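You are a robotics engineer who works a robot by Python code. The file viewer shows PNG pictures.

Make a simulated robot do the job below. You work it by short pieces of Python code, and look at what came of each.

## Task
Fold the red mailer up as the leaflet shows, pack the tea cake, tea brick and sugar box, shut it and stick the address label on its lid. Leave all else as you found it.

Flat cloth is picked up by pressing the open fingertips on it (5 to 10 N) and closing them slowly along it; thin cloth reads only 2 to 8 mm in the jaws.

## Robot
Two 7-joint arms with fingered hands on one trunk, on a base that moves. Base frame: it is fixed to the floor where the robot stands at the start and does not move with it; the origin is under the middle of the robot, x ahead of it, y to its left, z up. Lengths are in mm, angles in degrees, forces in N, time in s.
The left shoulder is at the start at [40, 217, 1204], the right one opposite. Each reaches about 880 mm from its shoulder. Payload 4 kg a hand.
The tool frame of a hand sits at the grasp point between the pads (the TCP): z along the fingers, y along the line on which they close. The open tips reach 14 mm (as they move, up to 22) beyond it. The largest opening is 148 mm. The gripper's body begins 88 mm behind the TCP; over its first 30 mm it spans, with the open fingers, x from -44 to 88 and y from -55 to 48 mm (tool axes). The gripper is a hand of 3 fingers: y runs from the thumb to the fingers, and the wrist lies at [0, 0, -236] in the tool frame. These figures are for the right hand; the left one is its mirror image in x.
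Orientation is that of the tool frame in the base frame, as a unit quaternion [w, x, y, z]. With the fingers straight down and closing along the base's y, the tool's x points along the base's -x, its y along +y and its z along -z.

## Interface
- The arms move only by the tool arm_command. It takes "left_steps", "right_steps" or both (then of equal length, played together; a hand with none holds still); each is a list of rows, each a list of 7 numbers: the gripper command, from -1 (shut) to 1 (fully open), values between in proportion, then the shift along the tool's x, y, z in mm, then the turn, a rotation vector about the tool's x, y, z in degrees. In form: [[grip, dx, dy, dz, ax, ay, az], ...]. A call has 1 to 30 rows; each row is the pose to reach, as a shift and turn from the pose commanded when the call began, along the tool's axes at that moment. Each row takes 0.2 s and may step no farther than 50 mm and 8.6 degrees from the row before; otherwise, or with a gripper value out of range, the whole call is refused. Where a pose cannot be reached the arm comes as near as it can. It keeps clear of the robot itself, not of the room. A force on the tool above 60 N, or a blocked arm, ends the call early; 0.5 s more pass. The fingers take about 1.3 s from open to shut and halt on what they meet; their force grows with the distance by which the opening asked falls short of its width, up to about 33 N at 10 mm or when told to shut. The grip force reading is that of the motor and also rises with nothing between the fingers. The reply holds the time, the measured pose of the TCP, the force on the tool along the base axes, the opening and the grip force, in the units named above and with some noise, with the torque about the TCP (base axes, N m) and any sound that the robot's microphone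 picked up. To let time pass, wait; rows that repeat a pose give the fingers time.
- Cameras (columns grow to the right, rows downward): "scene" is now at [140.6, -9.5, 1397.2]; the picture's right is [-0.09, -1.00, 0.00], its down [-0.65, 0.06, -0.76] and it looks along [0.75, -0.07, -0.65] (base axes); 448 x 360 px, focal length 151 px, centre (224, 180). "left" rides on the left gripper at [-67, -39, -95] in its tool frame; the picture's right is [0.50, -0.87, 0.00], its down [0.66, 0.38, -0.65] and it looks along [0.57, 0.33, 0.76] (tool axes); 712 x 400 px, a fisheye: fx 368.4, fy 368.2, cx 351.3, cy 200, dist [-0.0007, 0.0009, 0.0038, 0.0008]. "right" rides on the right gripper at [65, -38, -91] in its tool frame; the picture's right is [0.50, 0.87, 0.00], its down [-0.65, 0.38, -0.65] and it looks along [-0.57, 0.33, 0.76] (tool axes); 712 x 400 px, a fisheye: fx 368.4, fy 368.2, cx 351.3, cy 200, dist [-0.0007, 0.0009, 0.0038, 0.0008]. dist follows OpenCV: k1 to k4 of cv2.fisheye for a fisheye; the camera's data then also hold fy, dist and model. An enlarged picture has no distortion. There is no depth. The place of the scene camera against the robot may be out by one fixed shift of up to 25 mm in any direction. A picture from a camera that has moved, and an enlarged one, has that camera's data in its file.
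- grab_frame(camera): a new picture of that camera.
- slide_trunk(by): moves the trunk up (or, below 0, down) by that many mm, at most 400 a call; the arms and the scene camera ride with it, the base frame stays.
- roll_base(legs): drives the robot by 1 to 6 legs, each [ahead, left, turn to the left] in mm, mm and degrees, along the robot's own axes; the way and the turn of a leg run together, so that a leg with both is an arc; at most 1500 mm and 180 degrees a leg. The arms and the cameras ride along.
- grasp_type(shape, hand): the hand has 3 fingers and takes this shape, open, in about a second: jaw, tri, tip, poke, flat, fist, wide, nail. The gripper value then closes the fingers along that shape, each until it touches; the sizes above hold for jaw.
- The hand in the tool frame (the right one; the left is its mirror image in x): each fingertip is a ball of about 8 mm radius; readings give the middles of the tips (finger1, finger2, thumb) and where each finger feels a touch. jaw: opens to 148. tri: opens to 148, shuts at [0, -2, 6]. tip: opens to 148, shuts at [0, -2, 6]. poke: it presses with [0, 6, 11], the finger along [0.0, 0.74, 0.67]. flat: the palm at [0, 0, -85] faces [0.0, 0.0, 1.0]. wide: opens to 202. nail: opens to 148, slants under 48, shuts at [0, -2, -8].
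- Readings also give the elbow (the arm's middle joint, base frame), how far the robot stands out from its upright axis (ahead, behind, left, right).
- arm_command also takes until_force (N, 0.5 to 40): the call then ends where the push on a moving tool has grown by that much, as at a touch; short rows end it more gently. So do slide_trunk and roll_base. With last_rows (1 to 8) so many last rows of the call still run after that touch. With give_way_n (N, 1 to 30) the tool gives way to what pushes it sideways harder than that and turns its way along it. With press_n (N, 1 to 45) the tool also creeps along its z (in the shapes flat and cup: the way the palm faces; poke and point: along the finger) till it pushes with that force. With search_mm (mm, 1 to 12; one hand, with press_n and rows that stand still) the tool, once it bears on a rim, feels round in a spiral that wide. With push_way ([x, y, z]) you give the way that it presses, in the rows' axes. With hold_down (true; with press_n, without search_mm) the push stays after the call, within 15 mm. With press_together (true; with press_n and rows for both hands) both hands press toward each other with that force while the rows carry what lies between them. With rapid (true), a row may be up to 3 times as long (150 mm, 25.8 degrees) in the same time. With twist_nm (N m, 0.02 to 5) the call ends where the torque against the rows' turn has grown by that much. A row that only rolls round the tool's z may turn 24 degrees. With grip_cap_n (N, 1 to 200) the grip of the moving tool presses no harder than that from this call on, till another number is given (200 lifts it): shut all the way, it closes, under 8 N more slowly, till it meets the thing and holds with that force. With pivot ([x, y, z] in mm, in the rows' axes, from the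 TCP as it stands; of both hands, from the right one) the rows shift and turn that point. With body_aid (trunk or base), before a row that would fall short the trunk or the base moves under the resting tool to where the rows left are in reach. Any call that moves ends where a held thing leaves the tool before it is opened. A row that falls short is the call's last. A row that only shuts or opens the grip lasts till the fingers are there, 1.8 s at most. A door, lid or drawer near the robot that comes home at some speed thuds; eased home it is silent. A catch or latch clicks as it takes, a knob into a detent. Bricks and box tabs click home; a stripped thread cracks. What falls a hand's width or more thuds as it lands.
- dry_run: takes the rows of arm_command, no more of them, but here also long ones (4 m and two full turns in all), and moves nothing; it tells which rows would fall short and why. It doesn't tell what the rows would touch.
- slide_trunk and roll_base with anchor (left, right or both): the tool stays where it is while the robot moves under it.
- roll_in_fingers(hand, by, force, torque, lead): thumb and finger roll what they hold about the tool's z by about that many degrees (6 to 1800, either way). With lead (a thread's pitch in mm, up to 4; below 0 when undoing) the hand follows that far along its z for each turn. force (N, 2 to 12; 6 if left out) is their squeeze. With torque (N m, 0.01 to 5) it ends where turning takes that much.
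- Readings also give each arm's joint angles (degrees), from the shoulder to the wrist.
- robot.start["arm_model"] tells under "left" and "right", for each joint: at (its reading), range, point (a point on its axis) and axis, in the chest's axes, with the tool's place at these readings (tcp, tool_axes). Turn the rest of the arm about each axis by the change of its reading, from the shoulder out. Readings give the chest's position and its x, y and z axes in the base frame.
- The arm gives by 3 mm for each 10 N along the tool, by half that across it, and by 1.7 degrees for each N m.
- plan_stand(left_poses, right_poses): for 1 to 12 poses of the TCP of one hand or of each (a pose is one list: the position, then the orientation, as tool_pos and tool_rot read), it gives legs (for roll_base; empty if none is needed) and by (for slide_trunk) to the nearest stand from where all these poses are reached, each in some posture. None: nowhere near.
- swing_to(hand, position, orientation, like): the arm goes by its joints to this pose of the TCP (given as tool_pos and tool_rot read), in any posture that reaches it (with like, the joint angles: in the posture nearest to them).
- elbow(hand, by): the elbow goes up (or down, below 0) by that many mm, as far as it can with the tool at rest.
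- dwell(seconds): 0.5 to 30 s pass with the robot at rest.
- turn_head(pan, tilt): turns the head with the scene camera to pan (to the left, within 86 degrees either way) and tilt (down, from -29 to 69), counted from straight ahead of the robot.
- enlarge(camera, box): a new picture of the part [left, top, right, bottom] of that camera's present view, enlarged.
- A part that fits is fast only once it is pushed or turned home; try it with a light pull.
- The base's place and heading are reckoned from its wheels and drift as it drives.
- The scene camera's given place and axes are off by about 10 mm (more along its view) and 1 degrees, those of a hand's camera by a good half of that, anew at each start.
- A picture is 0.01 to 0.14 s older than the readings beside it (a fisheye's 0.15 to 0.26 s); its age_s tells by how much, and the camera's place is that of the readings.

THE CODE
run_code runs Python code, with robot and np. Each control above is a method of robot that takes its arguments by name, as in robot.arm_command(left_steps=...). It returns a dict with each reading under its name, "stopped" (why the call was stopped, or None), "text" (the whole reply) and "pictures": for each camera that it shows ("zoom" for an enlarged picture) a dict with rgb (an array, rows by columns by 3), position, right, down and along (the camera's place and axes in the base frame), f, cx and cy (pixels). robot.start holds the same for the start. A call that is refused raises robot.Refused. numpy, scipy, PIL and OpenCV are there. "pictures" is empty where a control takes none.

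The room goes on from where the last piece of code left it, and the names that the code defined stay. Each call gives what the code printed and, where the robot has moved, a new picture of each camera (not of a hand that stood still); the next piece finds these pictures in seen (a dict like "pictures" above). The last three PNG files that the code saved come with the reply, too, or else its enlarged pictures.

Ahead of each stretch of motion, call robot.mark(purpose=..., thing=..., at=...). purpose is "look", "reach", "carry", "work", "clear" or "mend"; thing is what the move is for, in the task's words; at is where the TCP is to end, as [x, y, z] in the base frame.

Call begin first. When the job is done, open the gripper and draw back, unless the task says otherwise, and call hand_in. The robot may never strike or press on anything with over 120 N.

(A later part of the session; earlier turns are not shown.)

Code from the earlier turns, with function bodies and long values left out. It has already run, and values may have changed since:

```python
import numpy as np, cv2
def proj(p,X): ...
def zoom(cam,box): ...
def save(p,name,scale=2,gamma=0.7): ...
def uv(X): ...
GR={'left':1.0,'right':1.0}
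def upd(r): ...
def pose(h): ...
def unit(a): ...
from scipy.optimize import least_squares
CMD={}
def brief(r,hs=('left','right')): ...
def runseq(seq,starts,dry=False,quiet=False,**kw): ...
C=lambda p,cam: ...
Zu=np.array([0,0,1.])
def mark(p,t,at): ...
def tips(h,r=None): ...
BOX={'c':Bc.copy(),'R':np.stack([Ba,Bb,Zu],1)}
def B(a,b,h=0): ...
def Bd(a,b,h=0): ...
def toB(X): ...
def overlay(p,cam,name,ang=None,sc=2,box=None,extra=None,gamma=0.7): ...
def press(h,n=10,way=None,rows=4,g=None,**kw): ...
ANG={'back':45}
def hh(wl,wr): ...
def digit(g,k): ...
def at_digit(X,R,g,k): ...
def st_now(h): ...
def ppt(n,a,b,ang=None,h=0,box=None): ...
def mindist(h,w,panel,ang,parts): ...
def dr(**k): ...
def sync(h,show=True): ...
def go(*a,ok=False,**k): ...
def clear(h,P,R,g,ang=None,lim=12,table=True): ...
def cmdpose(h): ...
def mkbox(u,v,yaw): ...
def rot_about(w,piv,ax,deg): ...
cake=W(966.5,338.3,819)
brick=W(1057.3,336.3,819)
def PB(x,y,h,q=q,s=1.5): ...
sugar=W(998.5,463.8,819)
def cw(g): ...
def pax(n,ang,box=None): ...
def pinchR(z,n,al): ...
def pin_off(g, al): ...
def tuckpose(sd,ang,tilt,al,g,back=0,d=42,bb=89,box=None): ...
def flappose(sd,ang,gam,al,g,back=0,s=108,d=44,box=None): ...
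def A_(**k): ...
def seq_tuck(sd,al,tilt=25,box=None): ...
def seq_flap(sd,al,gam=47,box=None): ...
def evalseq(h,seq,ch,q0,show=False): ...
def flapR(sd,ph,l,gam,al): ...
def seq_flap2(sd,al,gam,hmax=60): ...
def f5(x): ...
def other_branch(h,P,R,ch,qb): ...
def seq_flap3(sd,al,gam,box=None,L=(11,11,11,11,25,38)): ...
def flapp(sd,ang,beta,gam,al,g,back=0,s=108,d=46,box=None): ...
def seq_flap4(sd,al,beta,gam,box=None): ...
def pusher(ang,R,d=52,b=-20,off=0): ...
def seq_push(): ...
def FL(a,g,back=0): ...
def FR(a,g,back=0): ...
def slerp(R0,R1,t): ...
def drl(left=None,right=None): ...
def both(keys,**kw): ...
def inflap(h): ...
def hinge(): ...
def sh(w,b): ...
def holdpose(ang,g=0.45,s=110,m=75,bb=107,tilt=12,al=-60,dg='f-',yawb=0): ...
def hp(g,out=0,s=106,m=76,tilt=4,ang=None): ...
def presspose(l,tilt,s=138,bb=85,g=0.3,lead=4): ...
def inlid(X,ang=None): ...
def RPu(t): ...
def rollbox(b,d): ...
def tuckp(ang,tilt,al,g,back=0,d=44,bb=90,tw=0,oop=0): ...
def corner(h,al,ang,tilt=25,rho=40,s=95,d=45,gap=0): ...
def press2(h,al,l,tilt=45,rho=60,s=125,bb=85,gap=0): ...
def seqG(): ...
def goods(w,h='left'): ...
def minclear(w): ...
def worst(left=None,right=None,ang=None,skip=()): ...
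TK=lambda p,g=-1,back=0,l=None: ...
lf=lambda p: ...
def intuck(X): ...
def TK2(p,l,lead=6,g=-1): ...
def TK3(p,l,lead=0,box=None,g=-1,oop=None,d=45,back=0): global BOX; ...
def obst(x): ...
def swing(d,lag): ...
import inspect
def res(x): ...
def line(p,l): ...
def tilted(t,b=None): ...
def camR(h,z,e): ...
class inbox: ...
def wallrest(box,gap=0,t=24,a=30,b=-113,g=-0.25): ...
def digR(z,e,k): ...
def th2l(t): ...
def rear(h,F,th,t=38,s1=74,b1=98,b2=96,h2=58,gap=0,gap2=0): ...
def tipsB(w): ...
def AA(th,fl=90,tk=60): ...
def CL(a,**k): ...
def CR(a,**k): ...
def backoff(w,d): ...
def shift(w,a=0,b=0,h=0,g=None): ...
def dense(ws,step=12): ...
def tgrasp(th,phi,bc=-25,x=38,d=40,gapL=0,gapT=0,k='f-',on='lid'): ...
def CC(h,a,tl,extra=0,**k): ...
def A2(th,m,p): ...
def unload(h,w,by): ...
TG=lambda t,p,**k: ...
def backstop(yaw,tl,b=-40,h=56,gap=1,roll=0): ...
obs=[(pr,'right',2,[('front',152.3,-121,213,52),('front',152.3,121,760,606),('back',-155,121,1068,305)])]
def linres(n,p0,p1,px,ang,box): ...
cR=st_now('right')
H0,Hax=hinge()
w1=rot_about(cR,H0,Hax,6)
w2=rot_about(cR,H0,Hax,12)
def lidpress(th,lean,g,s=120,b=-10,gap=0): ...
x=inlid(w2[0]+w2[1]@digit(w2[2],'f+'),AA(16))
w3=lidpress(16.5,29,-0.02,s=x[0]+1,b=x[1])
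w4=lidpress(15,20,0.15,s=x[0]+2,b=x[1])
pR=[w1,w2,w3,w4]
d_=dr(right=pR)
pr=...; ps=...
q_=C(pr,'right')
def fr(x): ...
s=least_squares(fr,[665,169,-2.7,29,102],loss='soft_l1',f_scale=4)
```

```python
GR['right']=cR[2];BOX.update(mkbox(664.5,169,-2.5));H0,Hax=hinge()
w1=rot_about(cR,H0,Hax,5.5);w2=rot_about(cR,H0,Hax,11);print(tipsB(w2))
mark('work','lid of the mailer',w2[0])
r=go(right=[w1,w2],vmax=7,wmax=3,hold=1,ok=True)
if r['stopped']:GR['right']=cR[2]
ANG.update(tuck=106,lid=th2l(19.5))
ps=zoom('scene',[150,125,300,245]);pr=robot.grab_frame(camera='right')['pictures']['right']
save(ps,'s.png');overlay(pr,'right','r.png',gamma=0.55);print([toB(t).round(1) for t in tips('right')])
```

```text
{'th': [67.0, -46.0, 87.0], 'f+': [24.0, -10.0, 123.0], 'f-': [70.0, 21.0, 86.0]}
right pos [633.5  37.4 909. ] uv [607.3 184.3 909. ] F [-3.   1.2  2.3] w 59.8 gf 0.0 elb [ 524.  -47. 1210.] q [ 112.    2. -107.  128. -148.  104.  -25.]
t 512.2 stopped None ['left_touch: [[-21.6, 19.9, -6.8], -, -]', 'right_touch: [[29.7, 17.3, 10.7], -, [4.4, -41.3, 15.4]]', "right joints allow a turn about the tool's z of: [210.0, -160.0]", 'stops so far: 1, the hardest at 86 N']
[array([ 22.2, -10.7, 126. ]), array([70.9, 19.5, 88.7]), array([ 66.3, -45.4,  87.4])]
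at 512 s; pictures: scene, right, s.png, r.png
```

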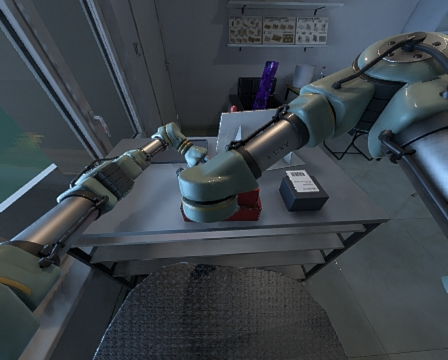

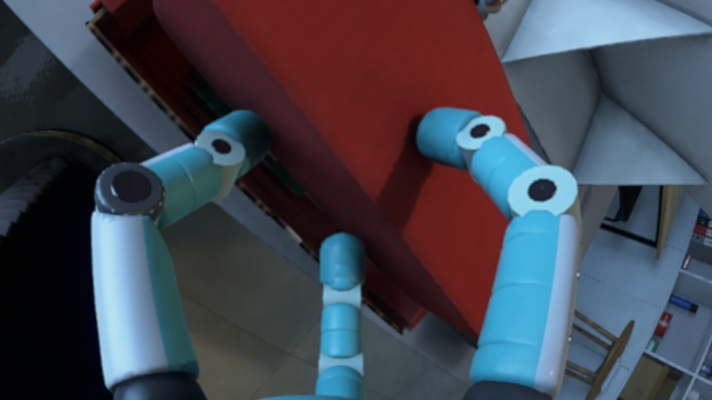

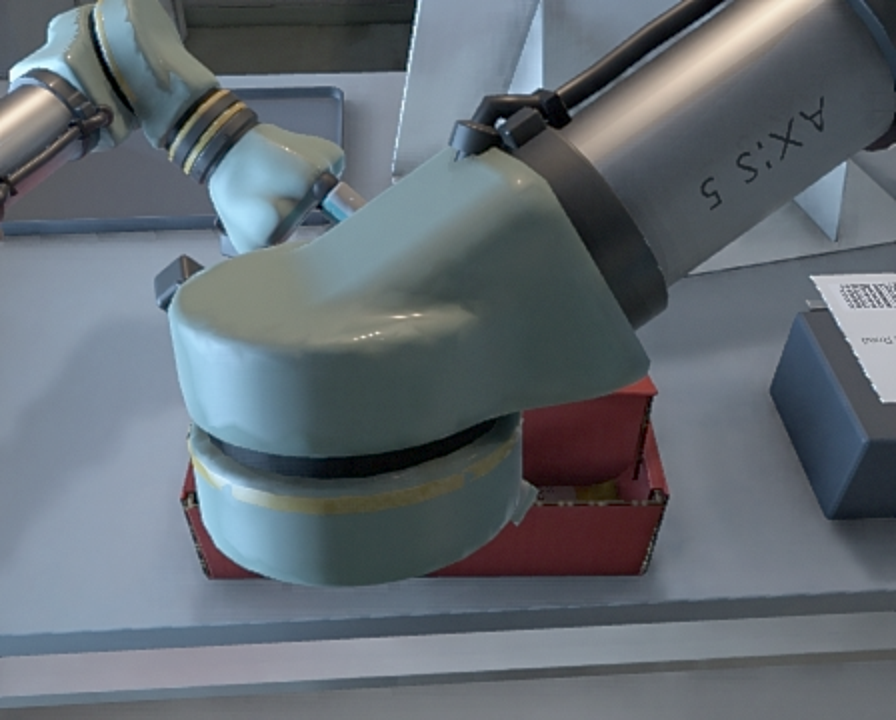

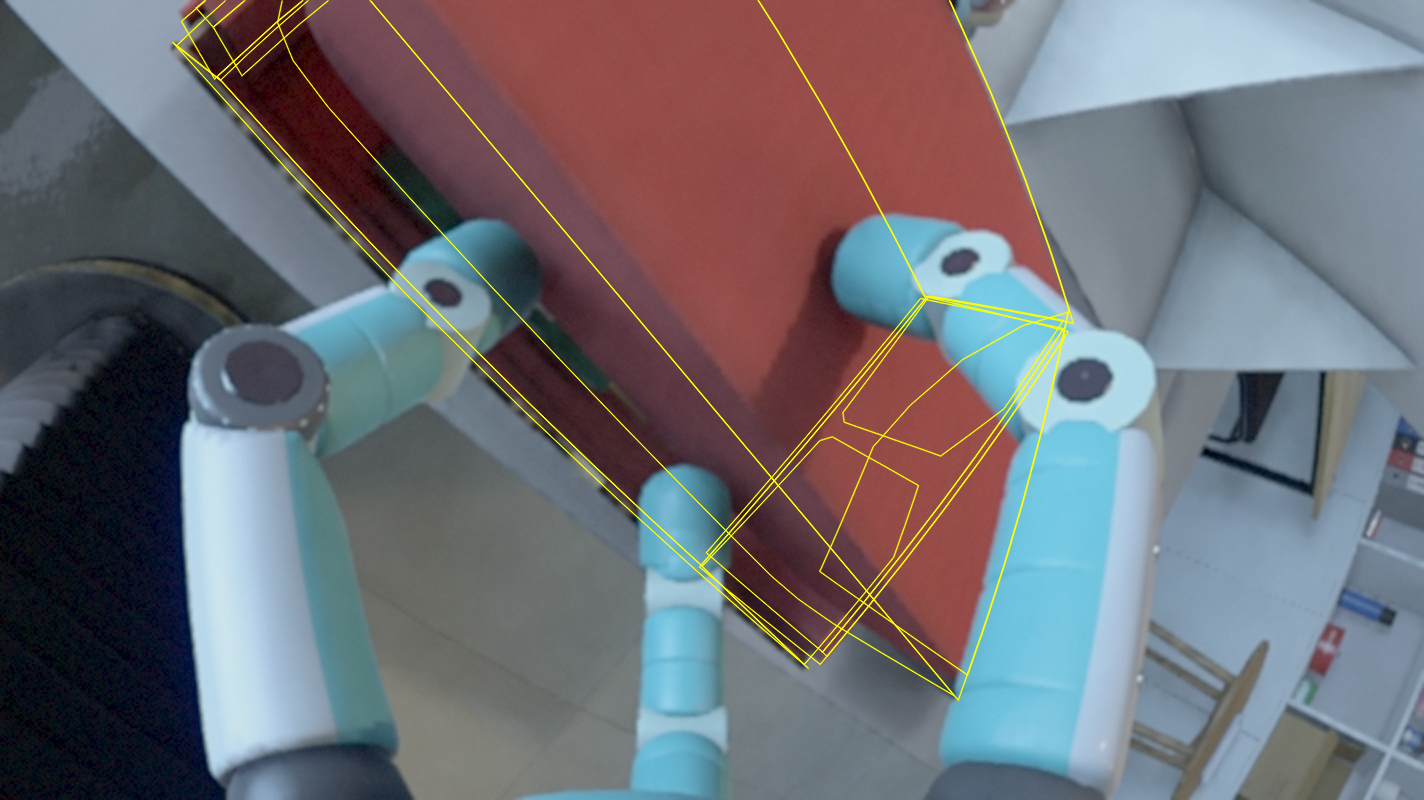

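```python
g_=cR[2]
pR=[lidpress(15.5,28,g_,s=116,b=-10.5),lidpress(13,19,0.15,s=117,b=-10.5),lidpress(7,15,0.15,s=118,b=-10.5),lidpress(2,13,0.15,s=119,b=-10.5)]
for w,a in zip(pR,(AA(15.5,89,104),AA(13,89,95),AA(7,89,92),AA(2,89,90))):print(tipsB(w),clear('right',*w,a,10))
d_=dr(right=pR);print(d_)
if 'every row' in d_:
    mark('work','lid of the mailer',pR[-1][0])
    r=go(right=pR,vmax=7,wmax=4,hold=2,ok=True)
    ANG.update(tuck=91,lid=th2l(3))
    ps=zoom('scene',[150,125,300,245]);pr=robot.grab_frame(camera='right')['pictures']['right']
    save(ps,'s.png');overlay(pr,'right','r.png',gamma=0.55);print([toB(t).round(1) for t in tips('right')])
```

```text
{'th': [78.0, -44.0, 89.0], 'f+': [27.0, -10.0, 116.0], 'f-': [78.0, 23.0, 89.0]} ['front+:f2tip=7', 'front+:thtip=7', 'lid-:f1tip=-2', 'tuck-:f2tip=0', 'tuck-:thtip=0']
{'th': [101.0, -54.0, 87.0], 'f+': [29.0, -10.0, 112.0], 'f-': [101.0, 33.0, 87.0]} ['lid-:f1tip=-2']
{'th': [106.0, -54.0, 80.0], 'f+': [33.0, -10.0, 100.0], 'f-': [106.0, 33.0, 80.0]} ['lid-:f1tip=-2']
{'th': [110.0, -54.0, 73.0], 'f+': [36.0, -10.0, 90.0], 'f-': [110.0, 33.0, 73.0]} ['lid-:f1tip=-2']
every row is in reach
right pos [608.5  44.9 891.2] uv [581.2 185.7 891.2] F [ 3.  -1.3  5. ] w 86.3 gf 0.0 elb [ 529.  -85. 1176.] q [ 106.    8.  -98.  117. -122.   97.  -46.]
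t 515.2 stopped None ['left_mean force: [0.14, -0.21, 0.11]', 'right_mean force: [1.83, -0.77, 5.12]', 'right_touch: [[48.3, 27.8, 15.4], -, -]', "right joints allow a turn about the tool's z of: [250.0, -130.0]", 'stops so far: 1, the hardest at 86 N']
[array([ 30.9, -12.5,  93.6]), array([108. ,  30.3,  75.8]), array([107.5, -56.5,  75.5])]
at 515 s; pictures: scene, right, s.png, r.png
```

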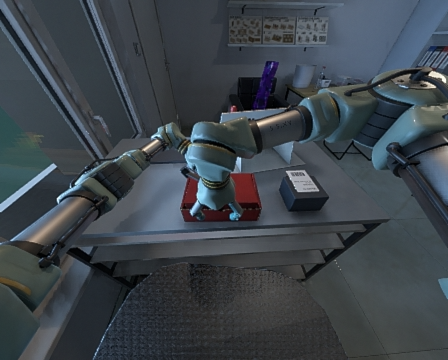

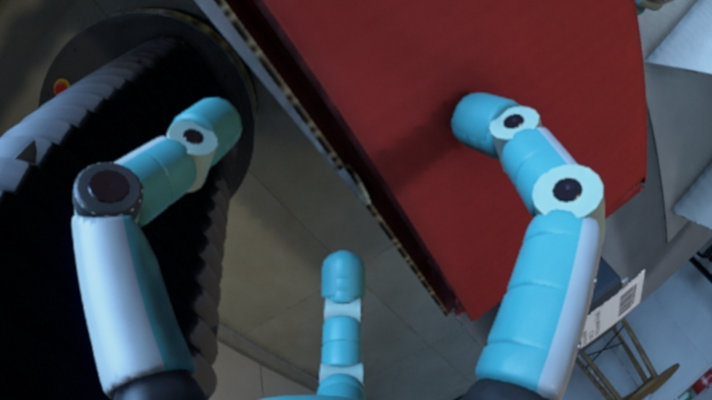

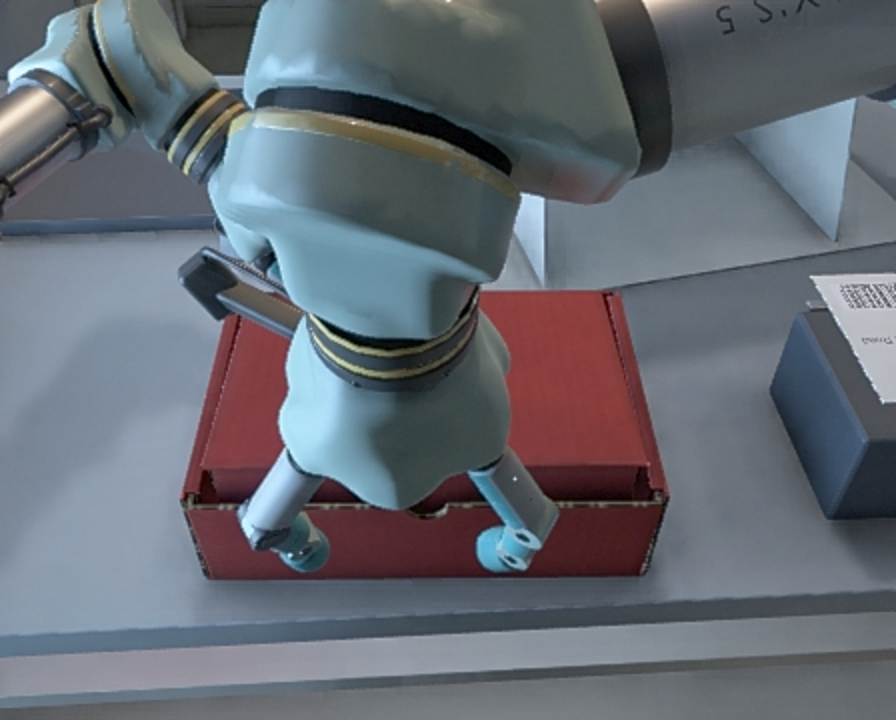

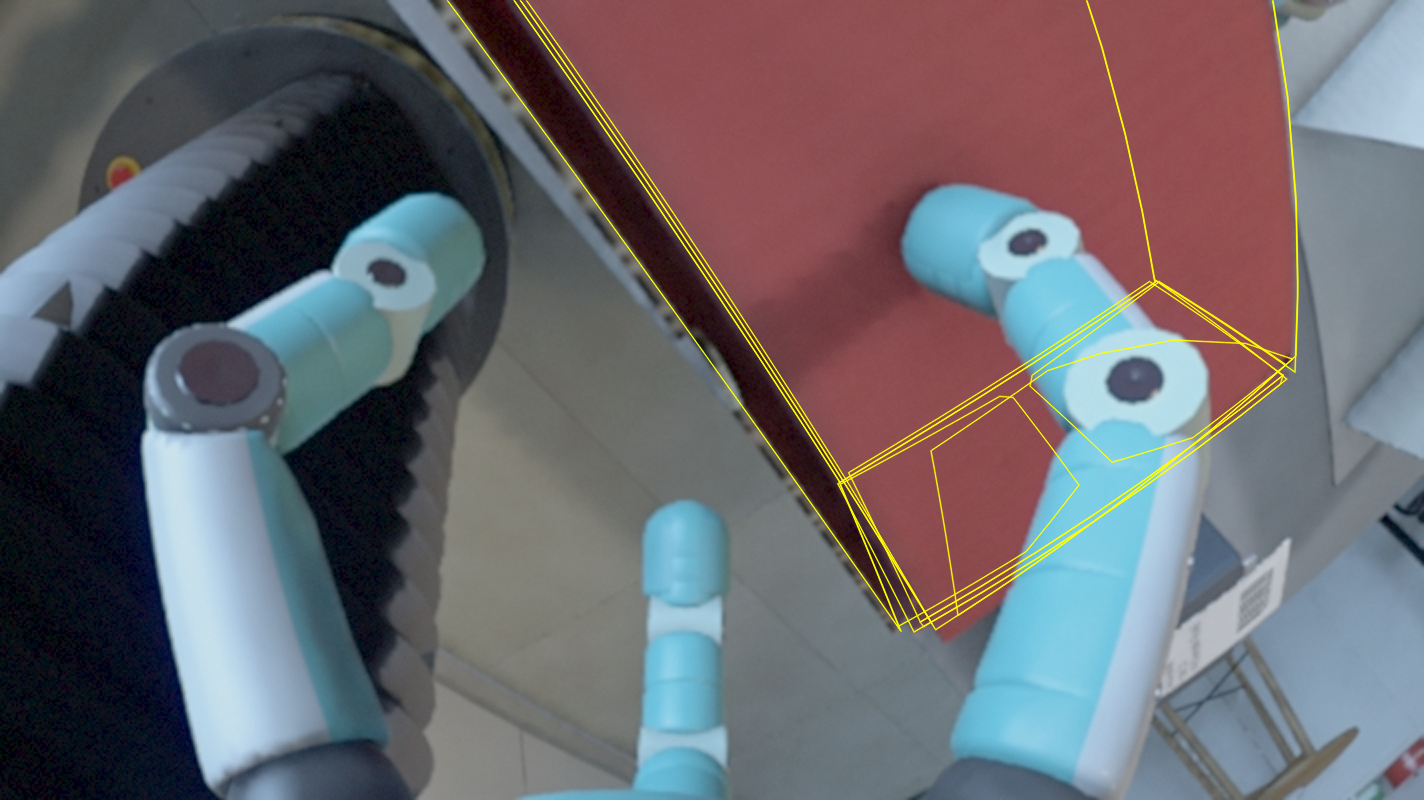

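```python
mark('work','lid of the mailer, pressed home',pose('right')[0]-Zu*9)
r=press('right',12,rows=7)
ANG.update(tuck=88,lid=th2l(0))
ps=zoom('scene',[150,125,300,245]);pr=robot.grab_frame(camera='right')['pictures']['right'];pl=robot.grab_frame(camera='left')['pictures']['left']
save(ps,'s.png');overlay(pr,'right','r.png',gamma=0.55);print(r['text'][-600:])
```

```text
right pos [608.4  43.9 889.4] uv [581.3 184.7 889.4] F [ 0.9 -0.9 12.9] w 84.4 gf 0.0 elb [ 529.  -85. 1172.] q [ 106.    8.  -99.  117. -123.   97.  -45.]
t 516.8 stopped None ['left_mean force: [-0.03, -0.11, -0.14]', 'right_mean force: [2.4, -1.11, 10.33]', 'right_touch: [[45.2, 25.6, 14.9], -, -]', "right joints allow a turn about the tool's z of: [250.0, -130.0]", 'stops so far: 1, the hardest at 86 N']
tips [array([ 32.9, -11.2,  92.3]), array([107.7,  31.3,  73.7]), array([107.1, -55.5,  73.4])]
tips: [[43.9, 26.0, 5.8], [-44.1, 24.8, 5.0], [-0.7, -50.4, 5.6]]
right_touch: [[45.2, 25.6, 14.9], -, -]
right_joint angles: [105.5, 7.9, -98.7, 117.0, -123.0, 96.6, -44.9]
right_elbow: [494.1, -206.2, 1172.5]
right joints allow a turn about the tool's z of: [250.0, -130.0]
trunk travel left (down, up): [-252.0, 253.0]
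robot x, y, heading: [217.3, 158.1, -21.3]
stands out: [714.0, 276.0, 387.0, 304.0]
chest position: [219.7, 155.2, 1081.8]
chest axes: [[0.9306, -0.3659, -0.0041], [0.3659, 0.9306, -0.0006], [0.004, -0.0009, 1.0]]
head pan, tilt: [3.9, 41.9]
stops so far: 1, the hardest at 86 N
at 517 s; pictures: scene, s.png, r.png
```

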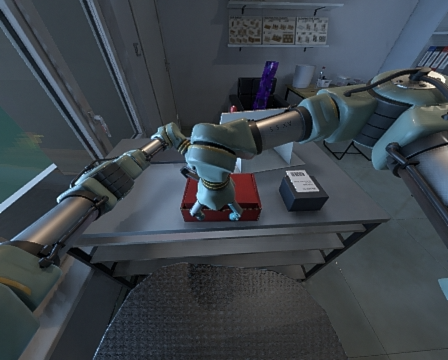

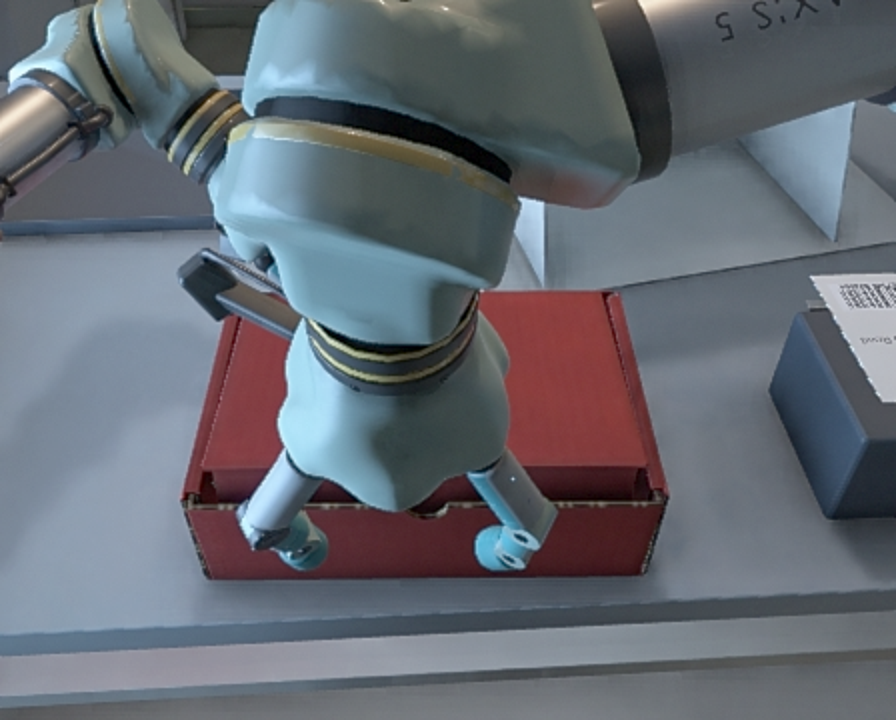

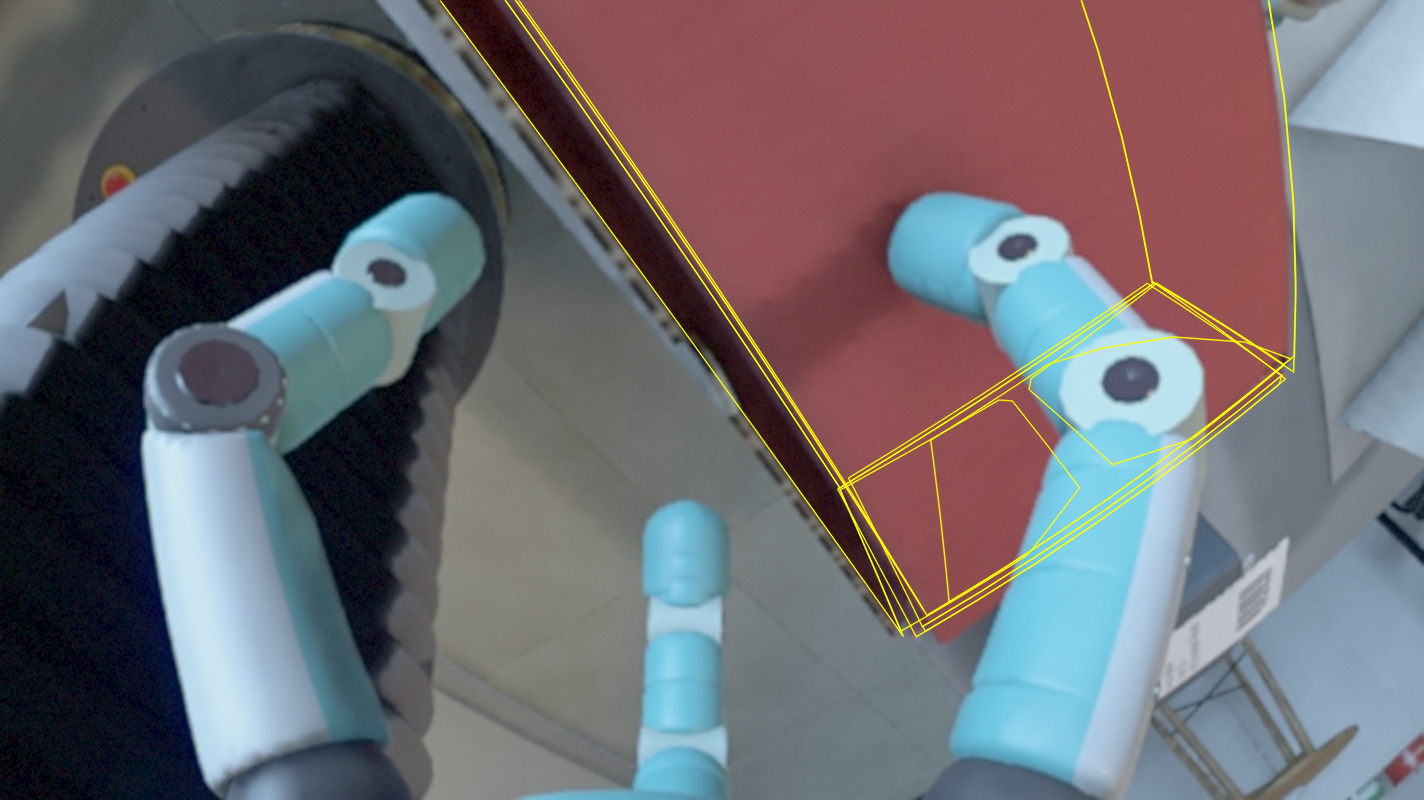

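```python
ANG.update(lid=th2l(3.5),tuck=90)
z1=zoom('scene',[172,165,222,225]);z2=zoom('scene',[225,165,275,225]);z3=zoom('right',[400,230,540,350])
save(z1,'z1.png',2,0.55);save(z2,'z2.png',2,0.55);save(z3,'z3.png',1.5,0.5)
print(sugar,brick,cake);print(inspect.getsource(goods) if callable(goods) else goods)
```

```text
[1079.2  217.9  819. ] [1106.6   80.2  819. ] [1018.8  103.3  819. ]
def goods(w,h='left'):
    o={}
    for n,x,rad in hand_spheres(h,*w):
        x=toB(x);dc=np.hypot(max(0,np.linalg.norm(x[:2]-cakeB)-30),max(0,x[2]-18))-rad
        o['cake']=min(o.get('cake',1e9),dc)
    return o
at 517 s; pictures: z1.png, z2.png, z3.png
```

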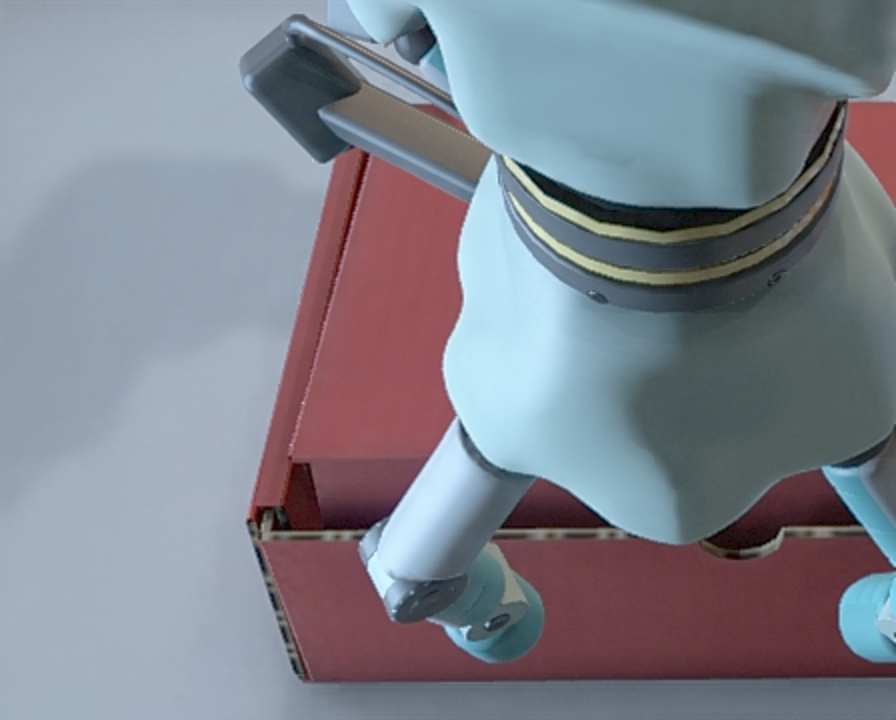

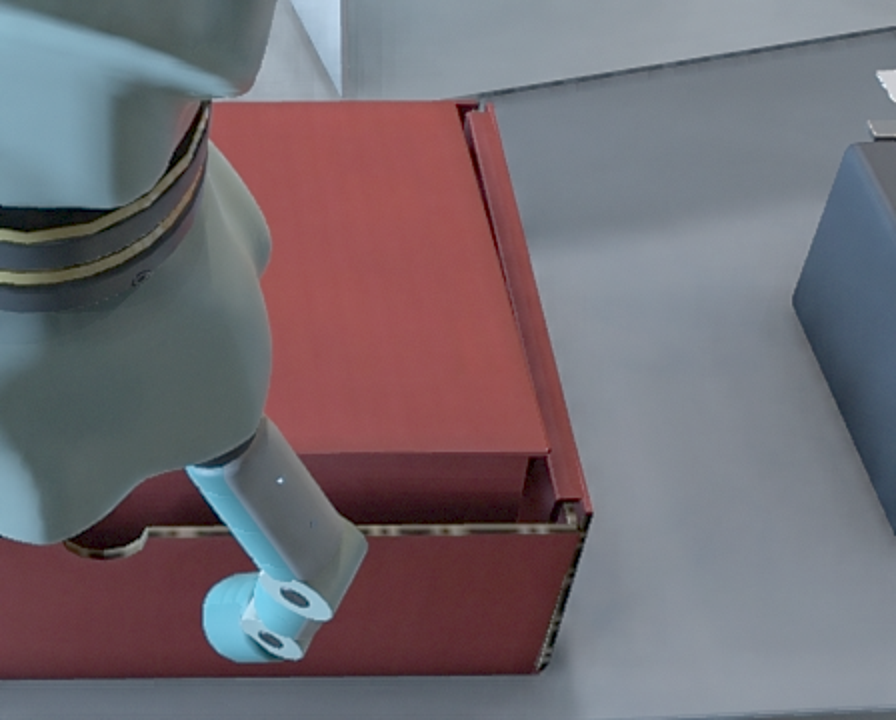

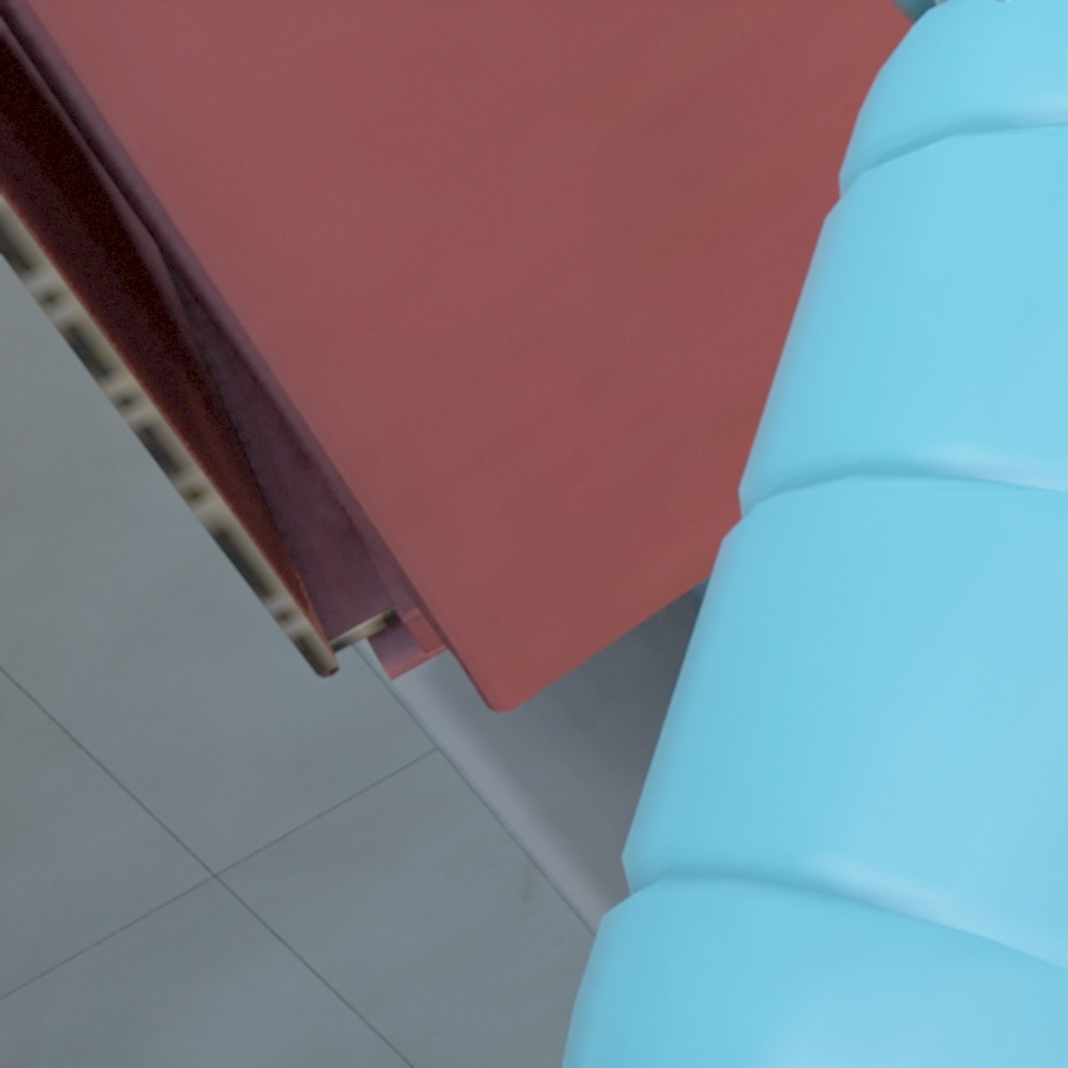

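```python
mark('work','lid of the mailer, pressed home',pose('right')[0]-Zu*9)
r=press('right',24,rows=7)
z2=zoom('scene',[225,165,275,225]);save(z2,'z2.png',2,0.55);print([l for l in r['text'].split('\n') if 'sound' in l.lower() or 'click' in l.lower()])
```

```text
right pos [607.5  45.8 888.7] uv [580.  186.4 888.7] F [-2.4 -1.2 23.1] w 84.7 gf 0.1 elb [ 526.  -85. 1172.] q [ 105.    8.  -99.  118. -125.   96.  -43.]
t 518.6 stopped None ['left_mean force: [0.88, -0.21, -0.3]', 'left_touch: [[-21.4, 20.2, -5.9], -, -]', 'right_mean force: [-0.26, -1.22, 20.87]', 'right_touch: [[45.0, 27.1, 14.6], -, -]', "right joints allow a turn about the tool's z of: [250.0, -130.0]", 'stops so far: 1, the hardest at 86 N']
tips [array([ 34.5, -12.7,  92.8]), array([108.9,  29.7,  72.4]), array([108.2, -57.2,  72.2])]
[]
at 519 s; pictures: scene, z2.png
```

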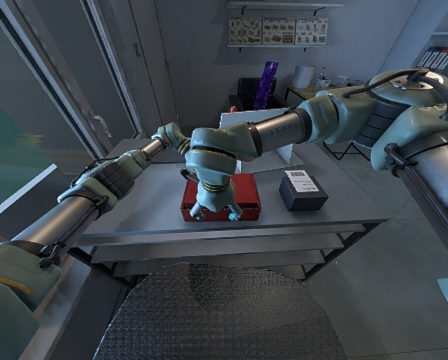

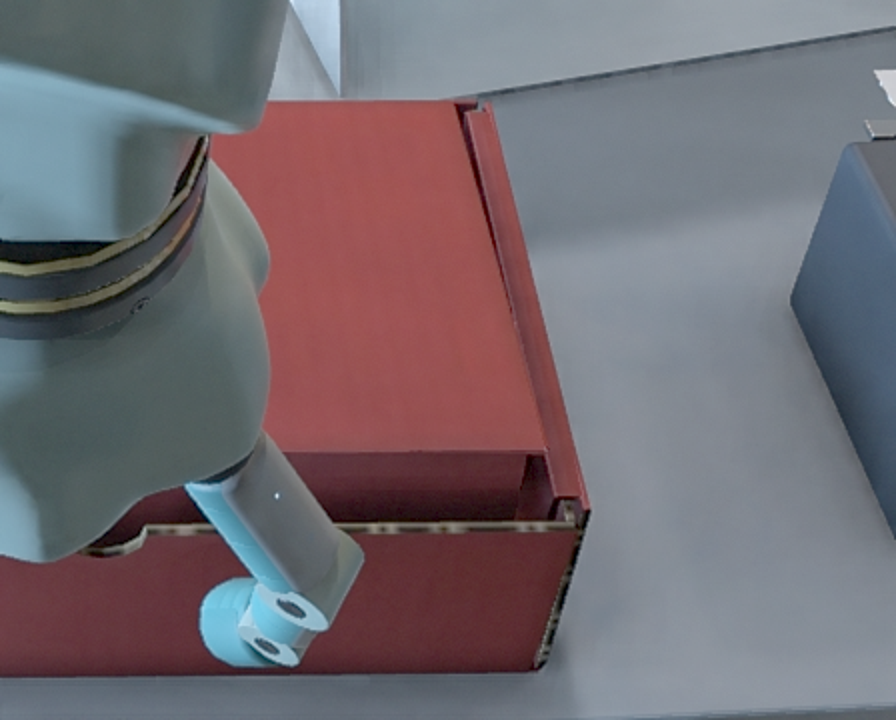

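```python
sync('right');P,R=pose('right')
mark('clear','lid of the mailer',P+Zu*22)
r=go(right=[(P+Zu*2,R,GR['right']),(P+Zu*22,R,GR['right'])],vmax=10,hold=4,ok=True)
z1=zoom('scene',[172,165,222,225]);z2=zoom('scene',[225,165,275,225]);save(z1,'z1.png',2,0.55);save(z2,'z2.png',2,0.55);print([toB(t).round(1) for t in tips('right')])
```

```text
sync right [ -1.   -0.9 -11.4]
right pos [608.3  45.9 910.9] uv [580.8 186.6 910.9] F [-0.4  0.1 -0.7] w 84.1 gf 0.1 elb [ 525.  -89. 1189.] q [ 108.    8.  -97.  115. -119.   98.  -48.]
t 520.3 stopped None ['left_mean force: [-0.01, -0.04, -0.3]', 'right_mean force: [0.12, 0.12, 0.06]', "right joints allow a turn about the tool's z of: [250.0, -130.0]", 'stops so far: 1, the hardest at 86 N']
[array([ 34.5, -13.6, 112.6]), array([108.6,  29.5,  95.9]), array([108.1, -57.4,  95.3])]
at 520 s; pictures: scene, right, z1.png, z2.png
```

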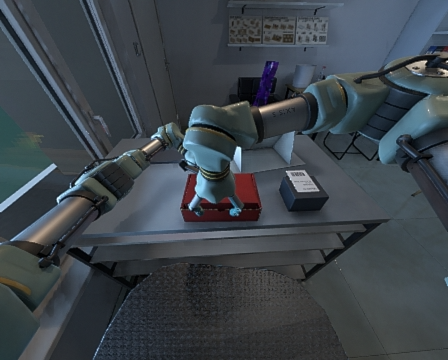

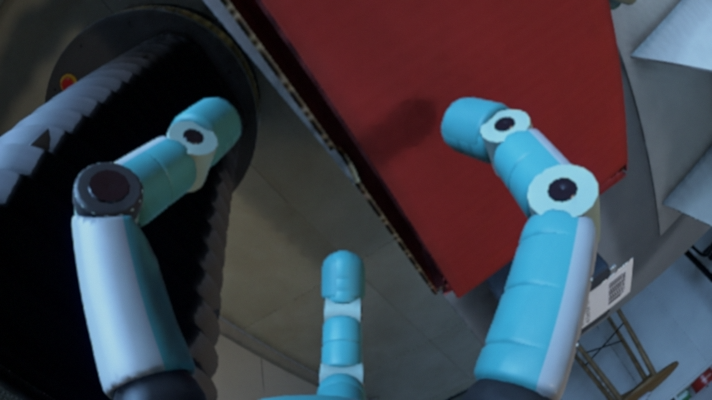

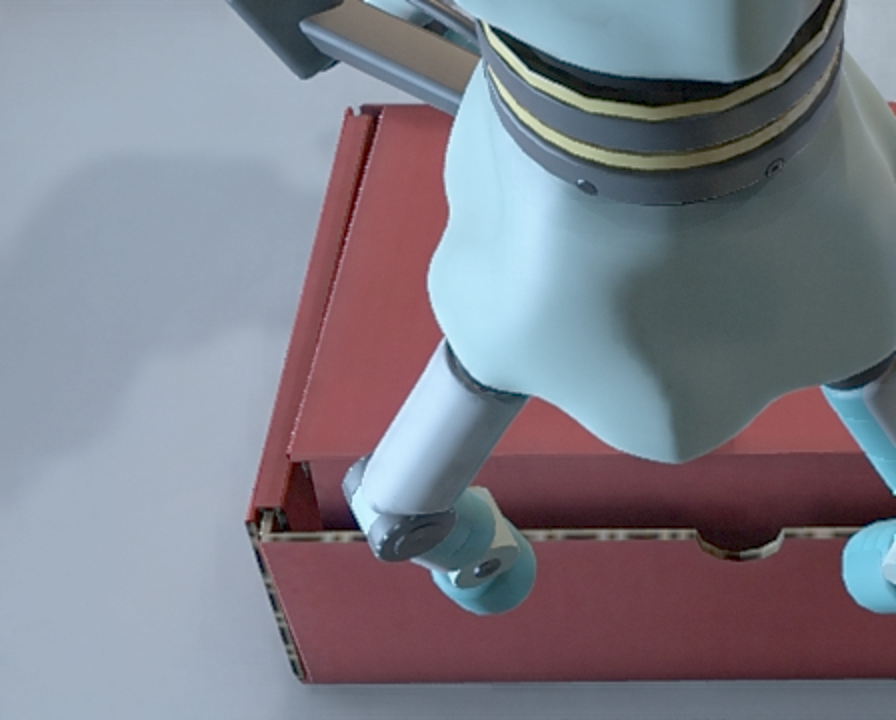

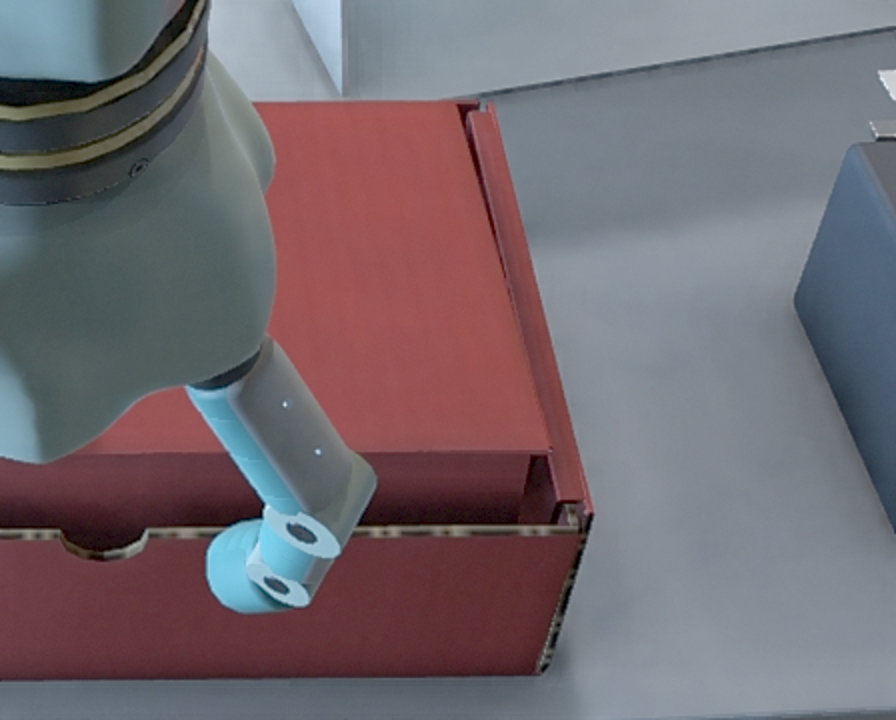

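```python
ANG.update(lid=th2l(4.3),tuck=90,flapM=89,flapP=89)
cL=st_now('left')
tl=np.radians(42);Rt=camR('left',Bd(0,np.cos(tl),-np.sin(tl)),-Zu)
lo,hi=-170,-120
for _ in range(14):
    m=(lo+hi)/2
    if mindist('left',(B(14,m,50),Rt,-1),'sideM',ANG,('f','th'))<0:hi=m
    else:lo=m
bc_=m;print('contact b',bc_,clear('left',B(14,m,50),Rt,-1,ANG,25))
start=(B(14,bc_-98,50),Rt,-1);end=(B(14,bc_+40,50),Rt,-1)
pL=[shift(cL,-10,-25,4),(B(-112,-135,62),slerp(cL[1],Rt,0.6),-1),(B(-70,-200,58),Rt,-1),start]
print(dr(left=pL));worst(left=pL,skip=());print(drl(left=pL+[end]));print(hh(end,st_now('right')))
for c_ in ((-80,125),(80,125)):print({k:round(v) for k,v in obst(B(c_[0],c_[1]+42,50)).items()},uv(B(c_[0],c_[1]+42,0)).round())
```

```text
contact b -139.9371337890625 ['lid+:f11=14', 'fearM-:f12=1', 'fearM-:f2tip=6', 'fearM-:thtip=6', 'bearM-:f12=13', 'bearM-:f2tip=20', 'bearM-:thtip=13', 'sideM-:f12=-1', 'sideM-:f2tip=4', 'sideM-:thtip=4', 'spineM+:f12=2', 'innerM+:f12=7', 'innerM+:f2tip=12', 'innerM+:thtip=12', 'flapM-:f1tip=8', 'flapM-:f2tip=13', 'flapM-:thtip=13']
every row is in reach
16 steps; nearest: [(6.0, 3, 'back-:f21=6'), (7.0, 3, 'bearM-:f21=7'), (9.0, 3, 'sideM-:f21=9'), (12.0, 0, 'lid-:f11=12'), (14.0, 3, 'innerM+:f21=14')]
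every row is in reach
(74, 'f11', 'f1tip')
{'DISP': 49, 'LABEL': 84, 'WALL': 801, 'TRAY': 299, 'STAND': 112} [737.  -1. 804.]
{'DISP': 65, 'LABEL': 110, 'WALL': 794, 'TRAY': 412, 'STAND': 263} [577.   6. 804.]
at 520 s; pictures: scene
```

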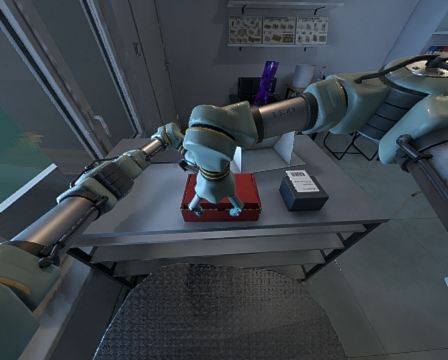

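```python
tl=np.radians(35);Rt=camR('left',Bd(0,np.cos(tl),-np.sin(tl)),-Zu);lo,hi=-170,-120
for _ in range(14):
    m=(lo+hi)/2
    if mindist('left',(B(14,m,52),Rt,-1),'sideM',ANG,('f','th'))<0:hi=m
    else:lo=m
bc_=m;print('contact b',bc_,clear('left',B(14,m,52),Rt,-1,ANG,28))
start=(B(14,bc_-98,52),Rt,-1)
pL=[shift(cL,-12,-25,4),(B(-120,-140,62),slerp(cL[1],Rt,0.6),-1),(B(-70,-205,58),Rt,-1),start]
d_=dr(left=pL);print(d_);m=worst(left=pL)
if 'every row' in d_ and m>=8:
    mark('mend','left wall of the mailer, to shift the goods',start[0])
    r=go(left=pL,vmax=36,wmax=7,hold=2,ok=True)
    pl=robot.grab_frame(camera='left')['pictures']['left'];overlay(pl,'left','l.png');save(pl,'l2.png')
```

```text
contact b -139.8883056640625 ['lid+:f12=16', 'fearM-:f1tip=1', 'fearM-:f2tip=6', 'fearM-:thtip=6', 'bearM-:f1tip=14', 'bearM-:f2tip=19', 'bearM-:thtip=12', 'sideM-:f1tip=-1', 'sideM-:f2tip=4', 'sideM-:thtip=4', 'spineM-:f12=4', 'spineM+:f2tip=24', 'spineM+:thtip=24', 'innerM+:f1tip=7', 'innerM+:f2tip=11', 'innerM+:thtip=11', 'flapM-:f1tip=8', 'flapM-:f2tip=12', 'flapM-:thtip=12']
every row is in reach
18 steps; nearest: [(9.0, 0, 'back-:f21=9'), (12.0, 3, 'bearM-:f21=12'), (13.0, 0, 'lid-:f11=13'), (14.0, 3, 'sideM-:f21=14'), (19.0, 3, 'flapM-:f21=19')]
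left pos [738.8 243.  856.2] uv [661.7 408.8 856.2] F [ 0.5 -0.1  0. ] w 0.0 gf 19.2 elb [412. 713. 966.] q [ 39.  65. -36.  98. -84.  86.  28.]
t 523.0 stopped None ['left_mean force: [-0.42, 0.22, -0.15]', 'right_mean force: [-0.2, 0.06, 0.44]', "left joints allow a turn about the tool's z of: [200.0, -140.0]", 'stops so far: 1, the hardest at 86 N']
at 523 s; pictures: scene, left, l.png, l2.png
```

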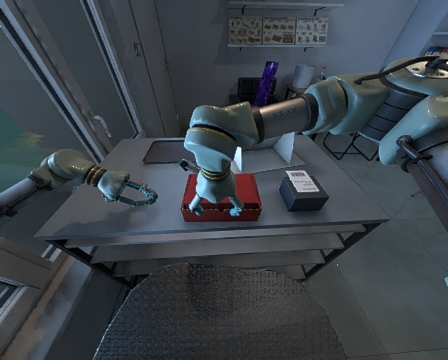

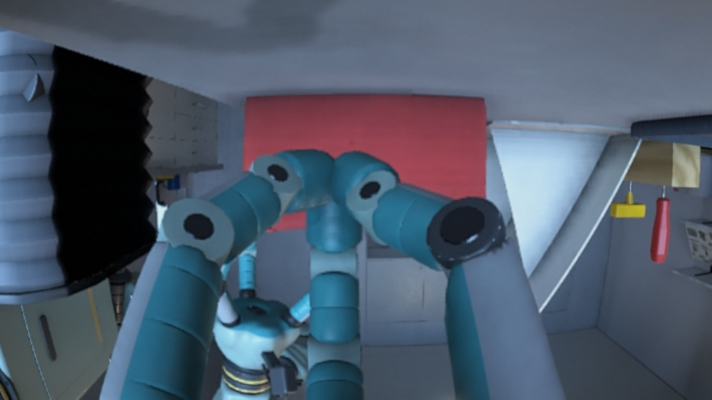

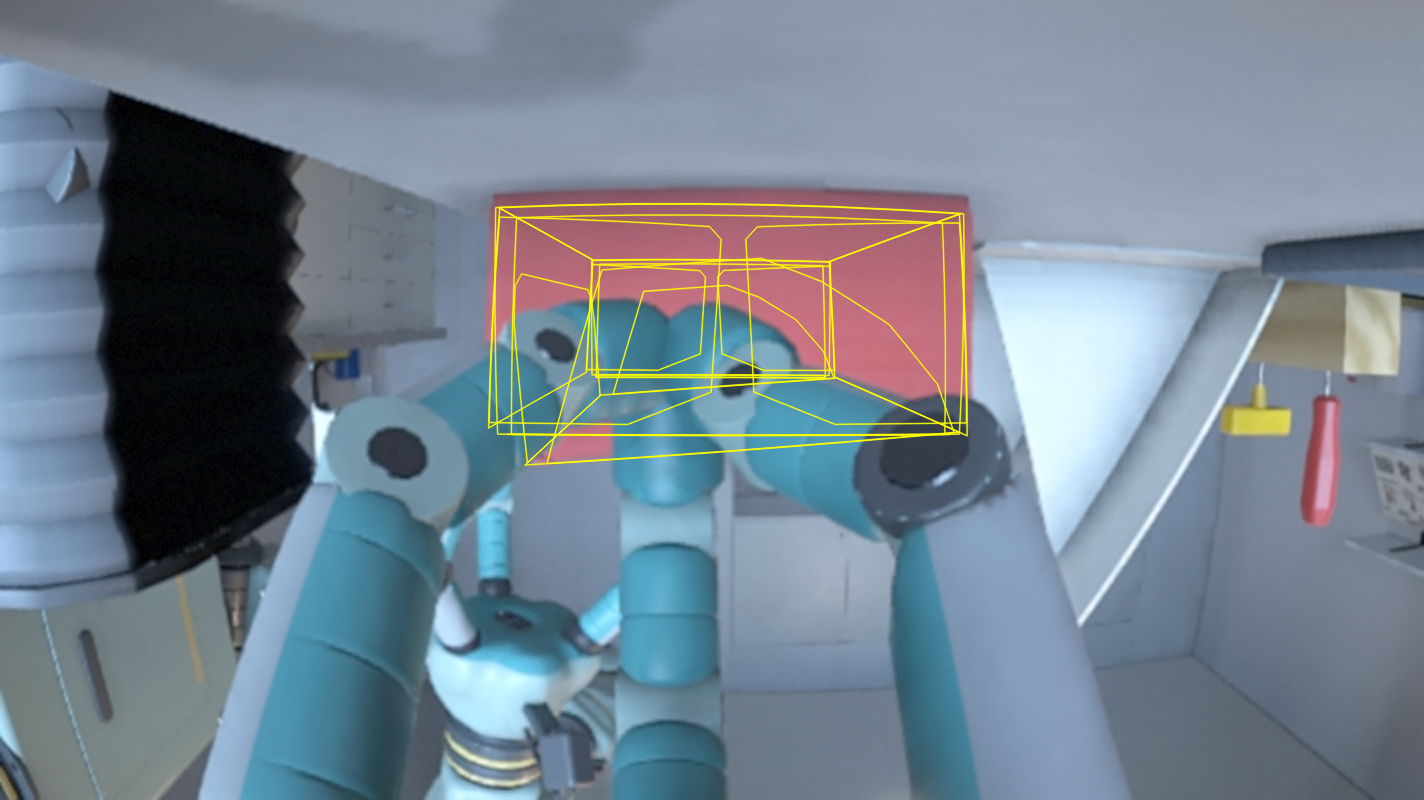

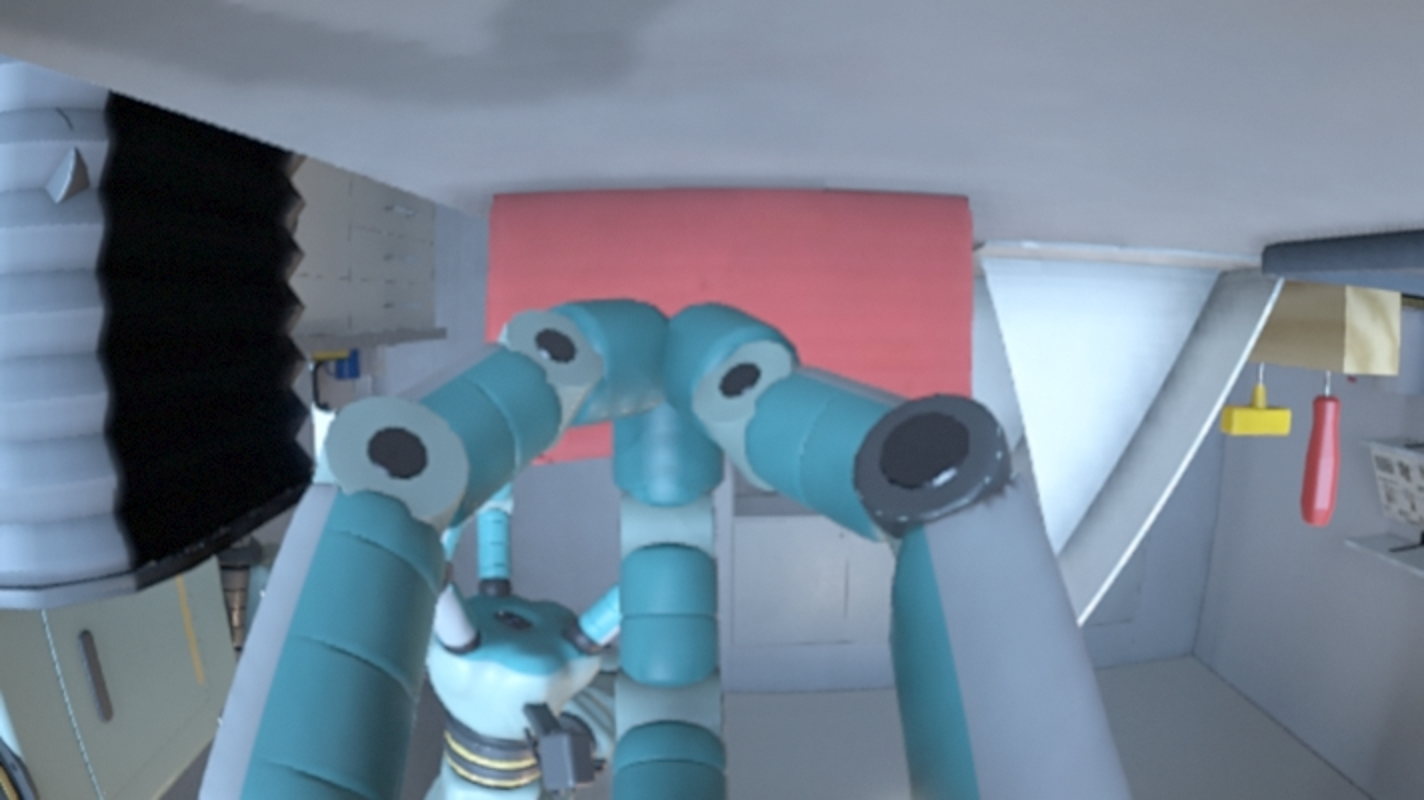

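```python
P0,R0=cmdpose('left');d=R0.T@Bd(0,1,0);L_=134
rows=[[-1,*map(float,d*L_*t),0,0,0] for t in (0.5,1,1,1,1)]
mark('mend','mailer, pushed so the sugar box slides clear of the flap',P0+Bd(0,L_,0))
r=upd(robot.arm_command(left_steps=rows,rapid=True));brief(r,('left',))
if r['stopped']:CMD.pop('left',None)
else:CMD['left']=(P0+Bd(0,L_,0),R0)
ps=zoom('scene',[150,125,300,245]);pr=robot.grab_frame(camera='right')['pictures']['right']
b2=dict(BOX);b2['c']=BOX['c']+Bd(0,38,0);overlay(ps,'scene','s.png',box=b2);overlay(pr,'right','r.png',box=b2)
```

```text
left pos [702.6 113.4 855.1] uv [656.7 274.3 855.1] F [-0.4  0.7  0.6] w 0.0 gf 19.9 elb [467. 653. 925.] q [ 45.  51. -42. 108. -97.  77.  53.]
t 524.3 stopped None ['left_mean force: [0.32, 0.26, -0.28]', 'right_mean force: [0.08, 0.04, 0.06]', "left joints allow a turn about the tool's z of: [220.0, -120.0]", 'stops so far: 1, the hardest at 86 N']
at 524 s; pictures: scene, left, s.png, r.png
```

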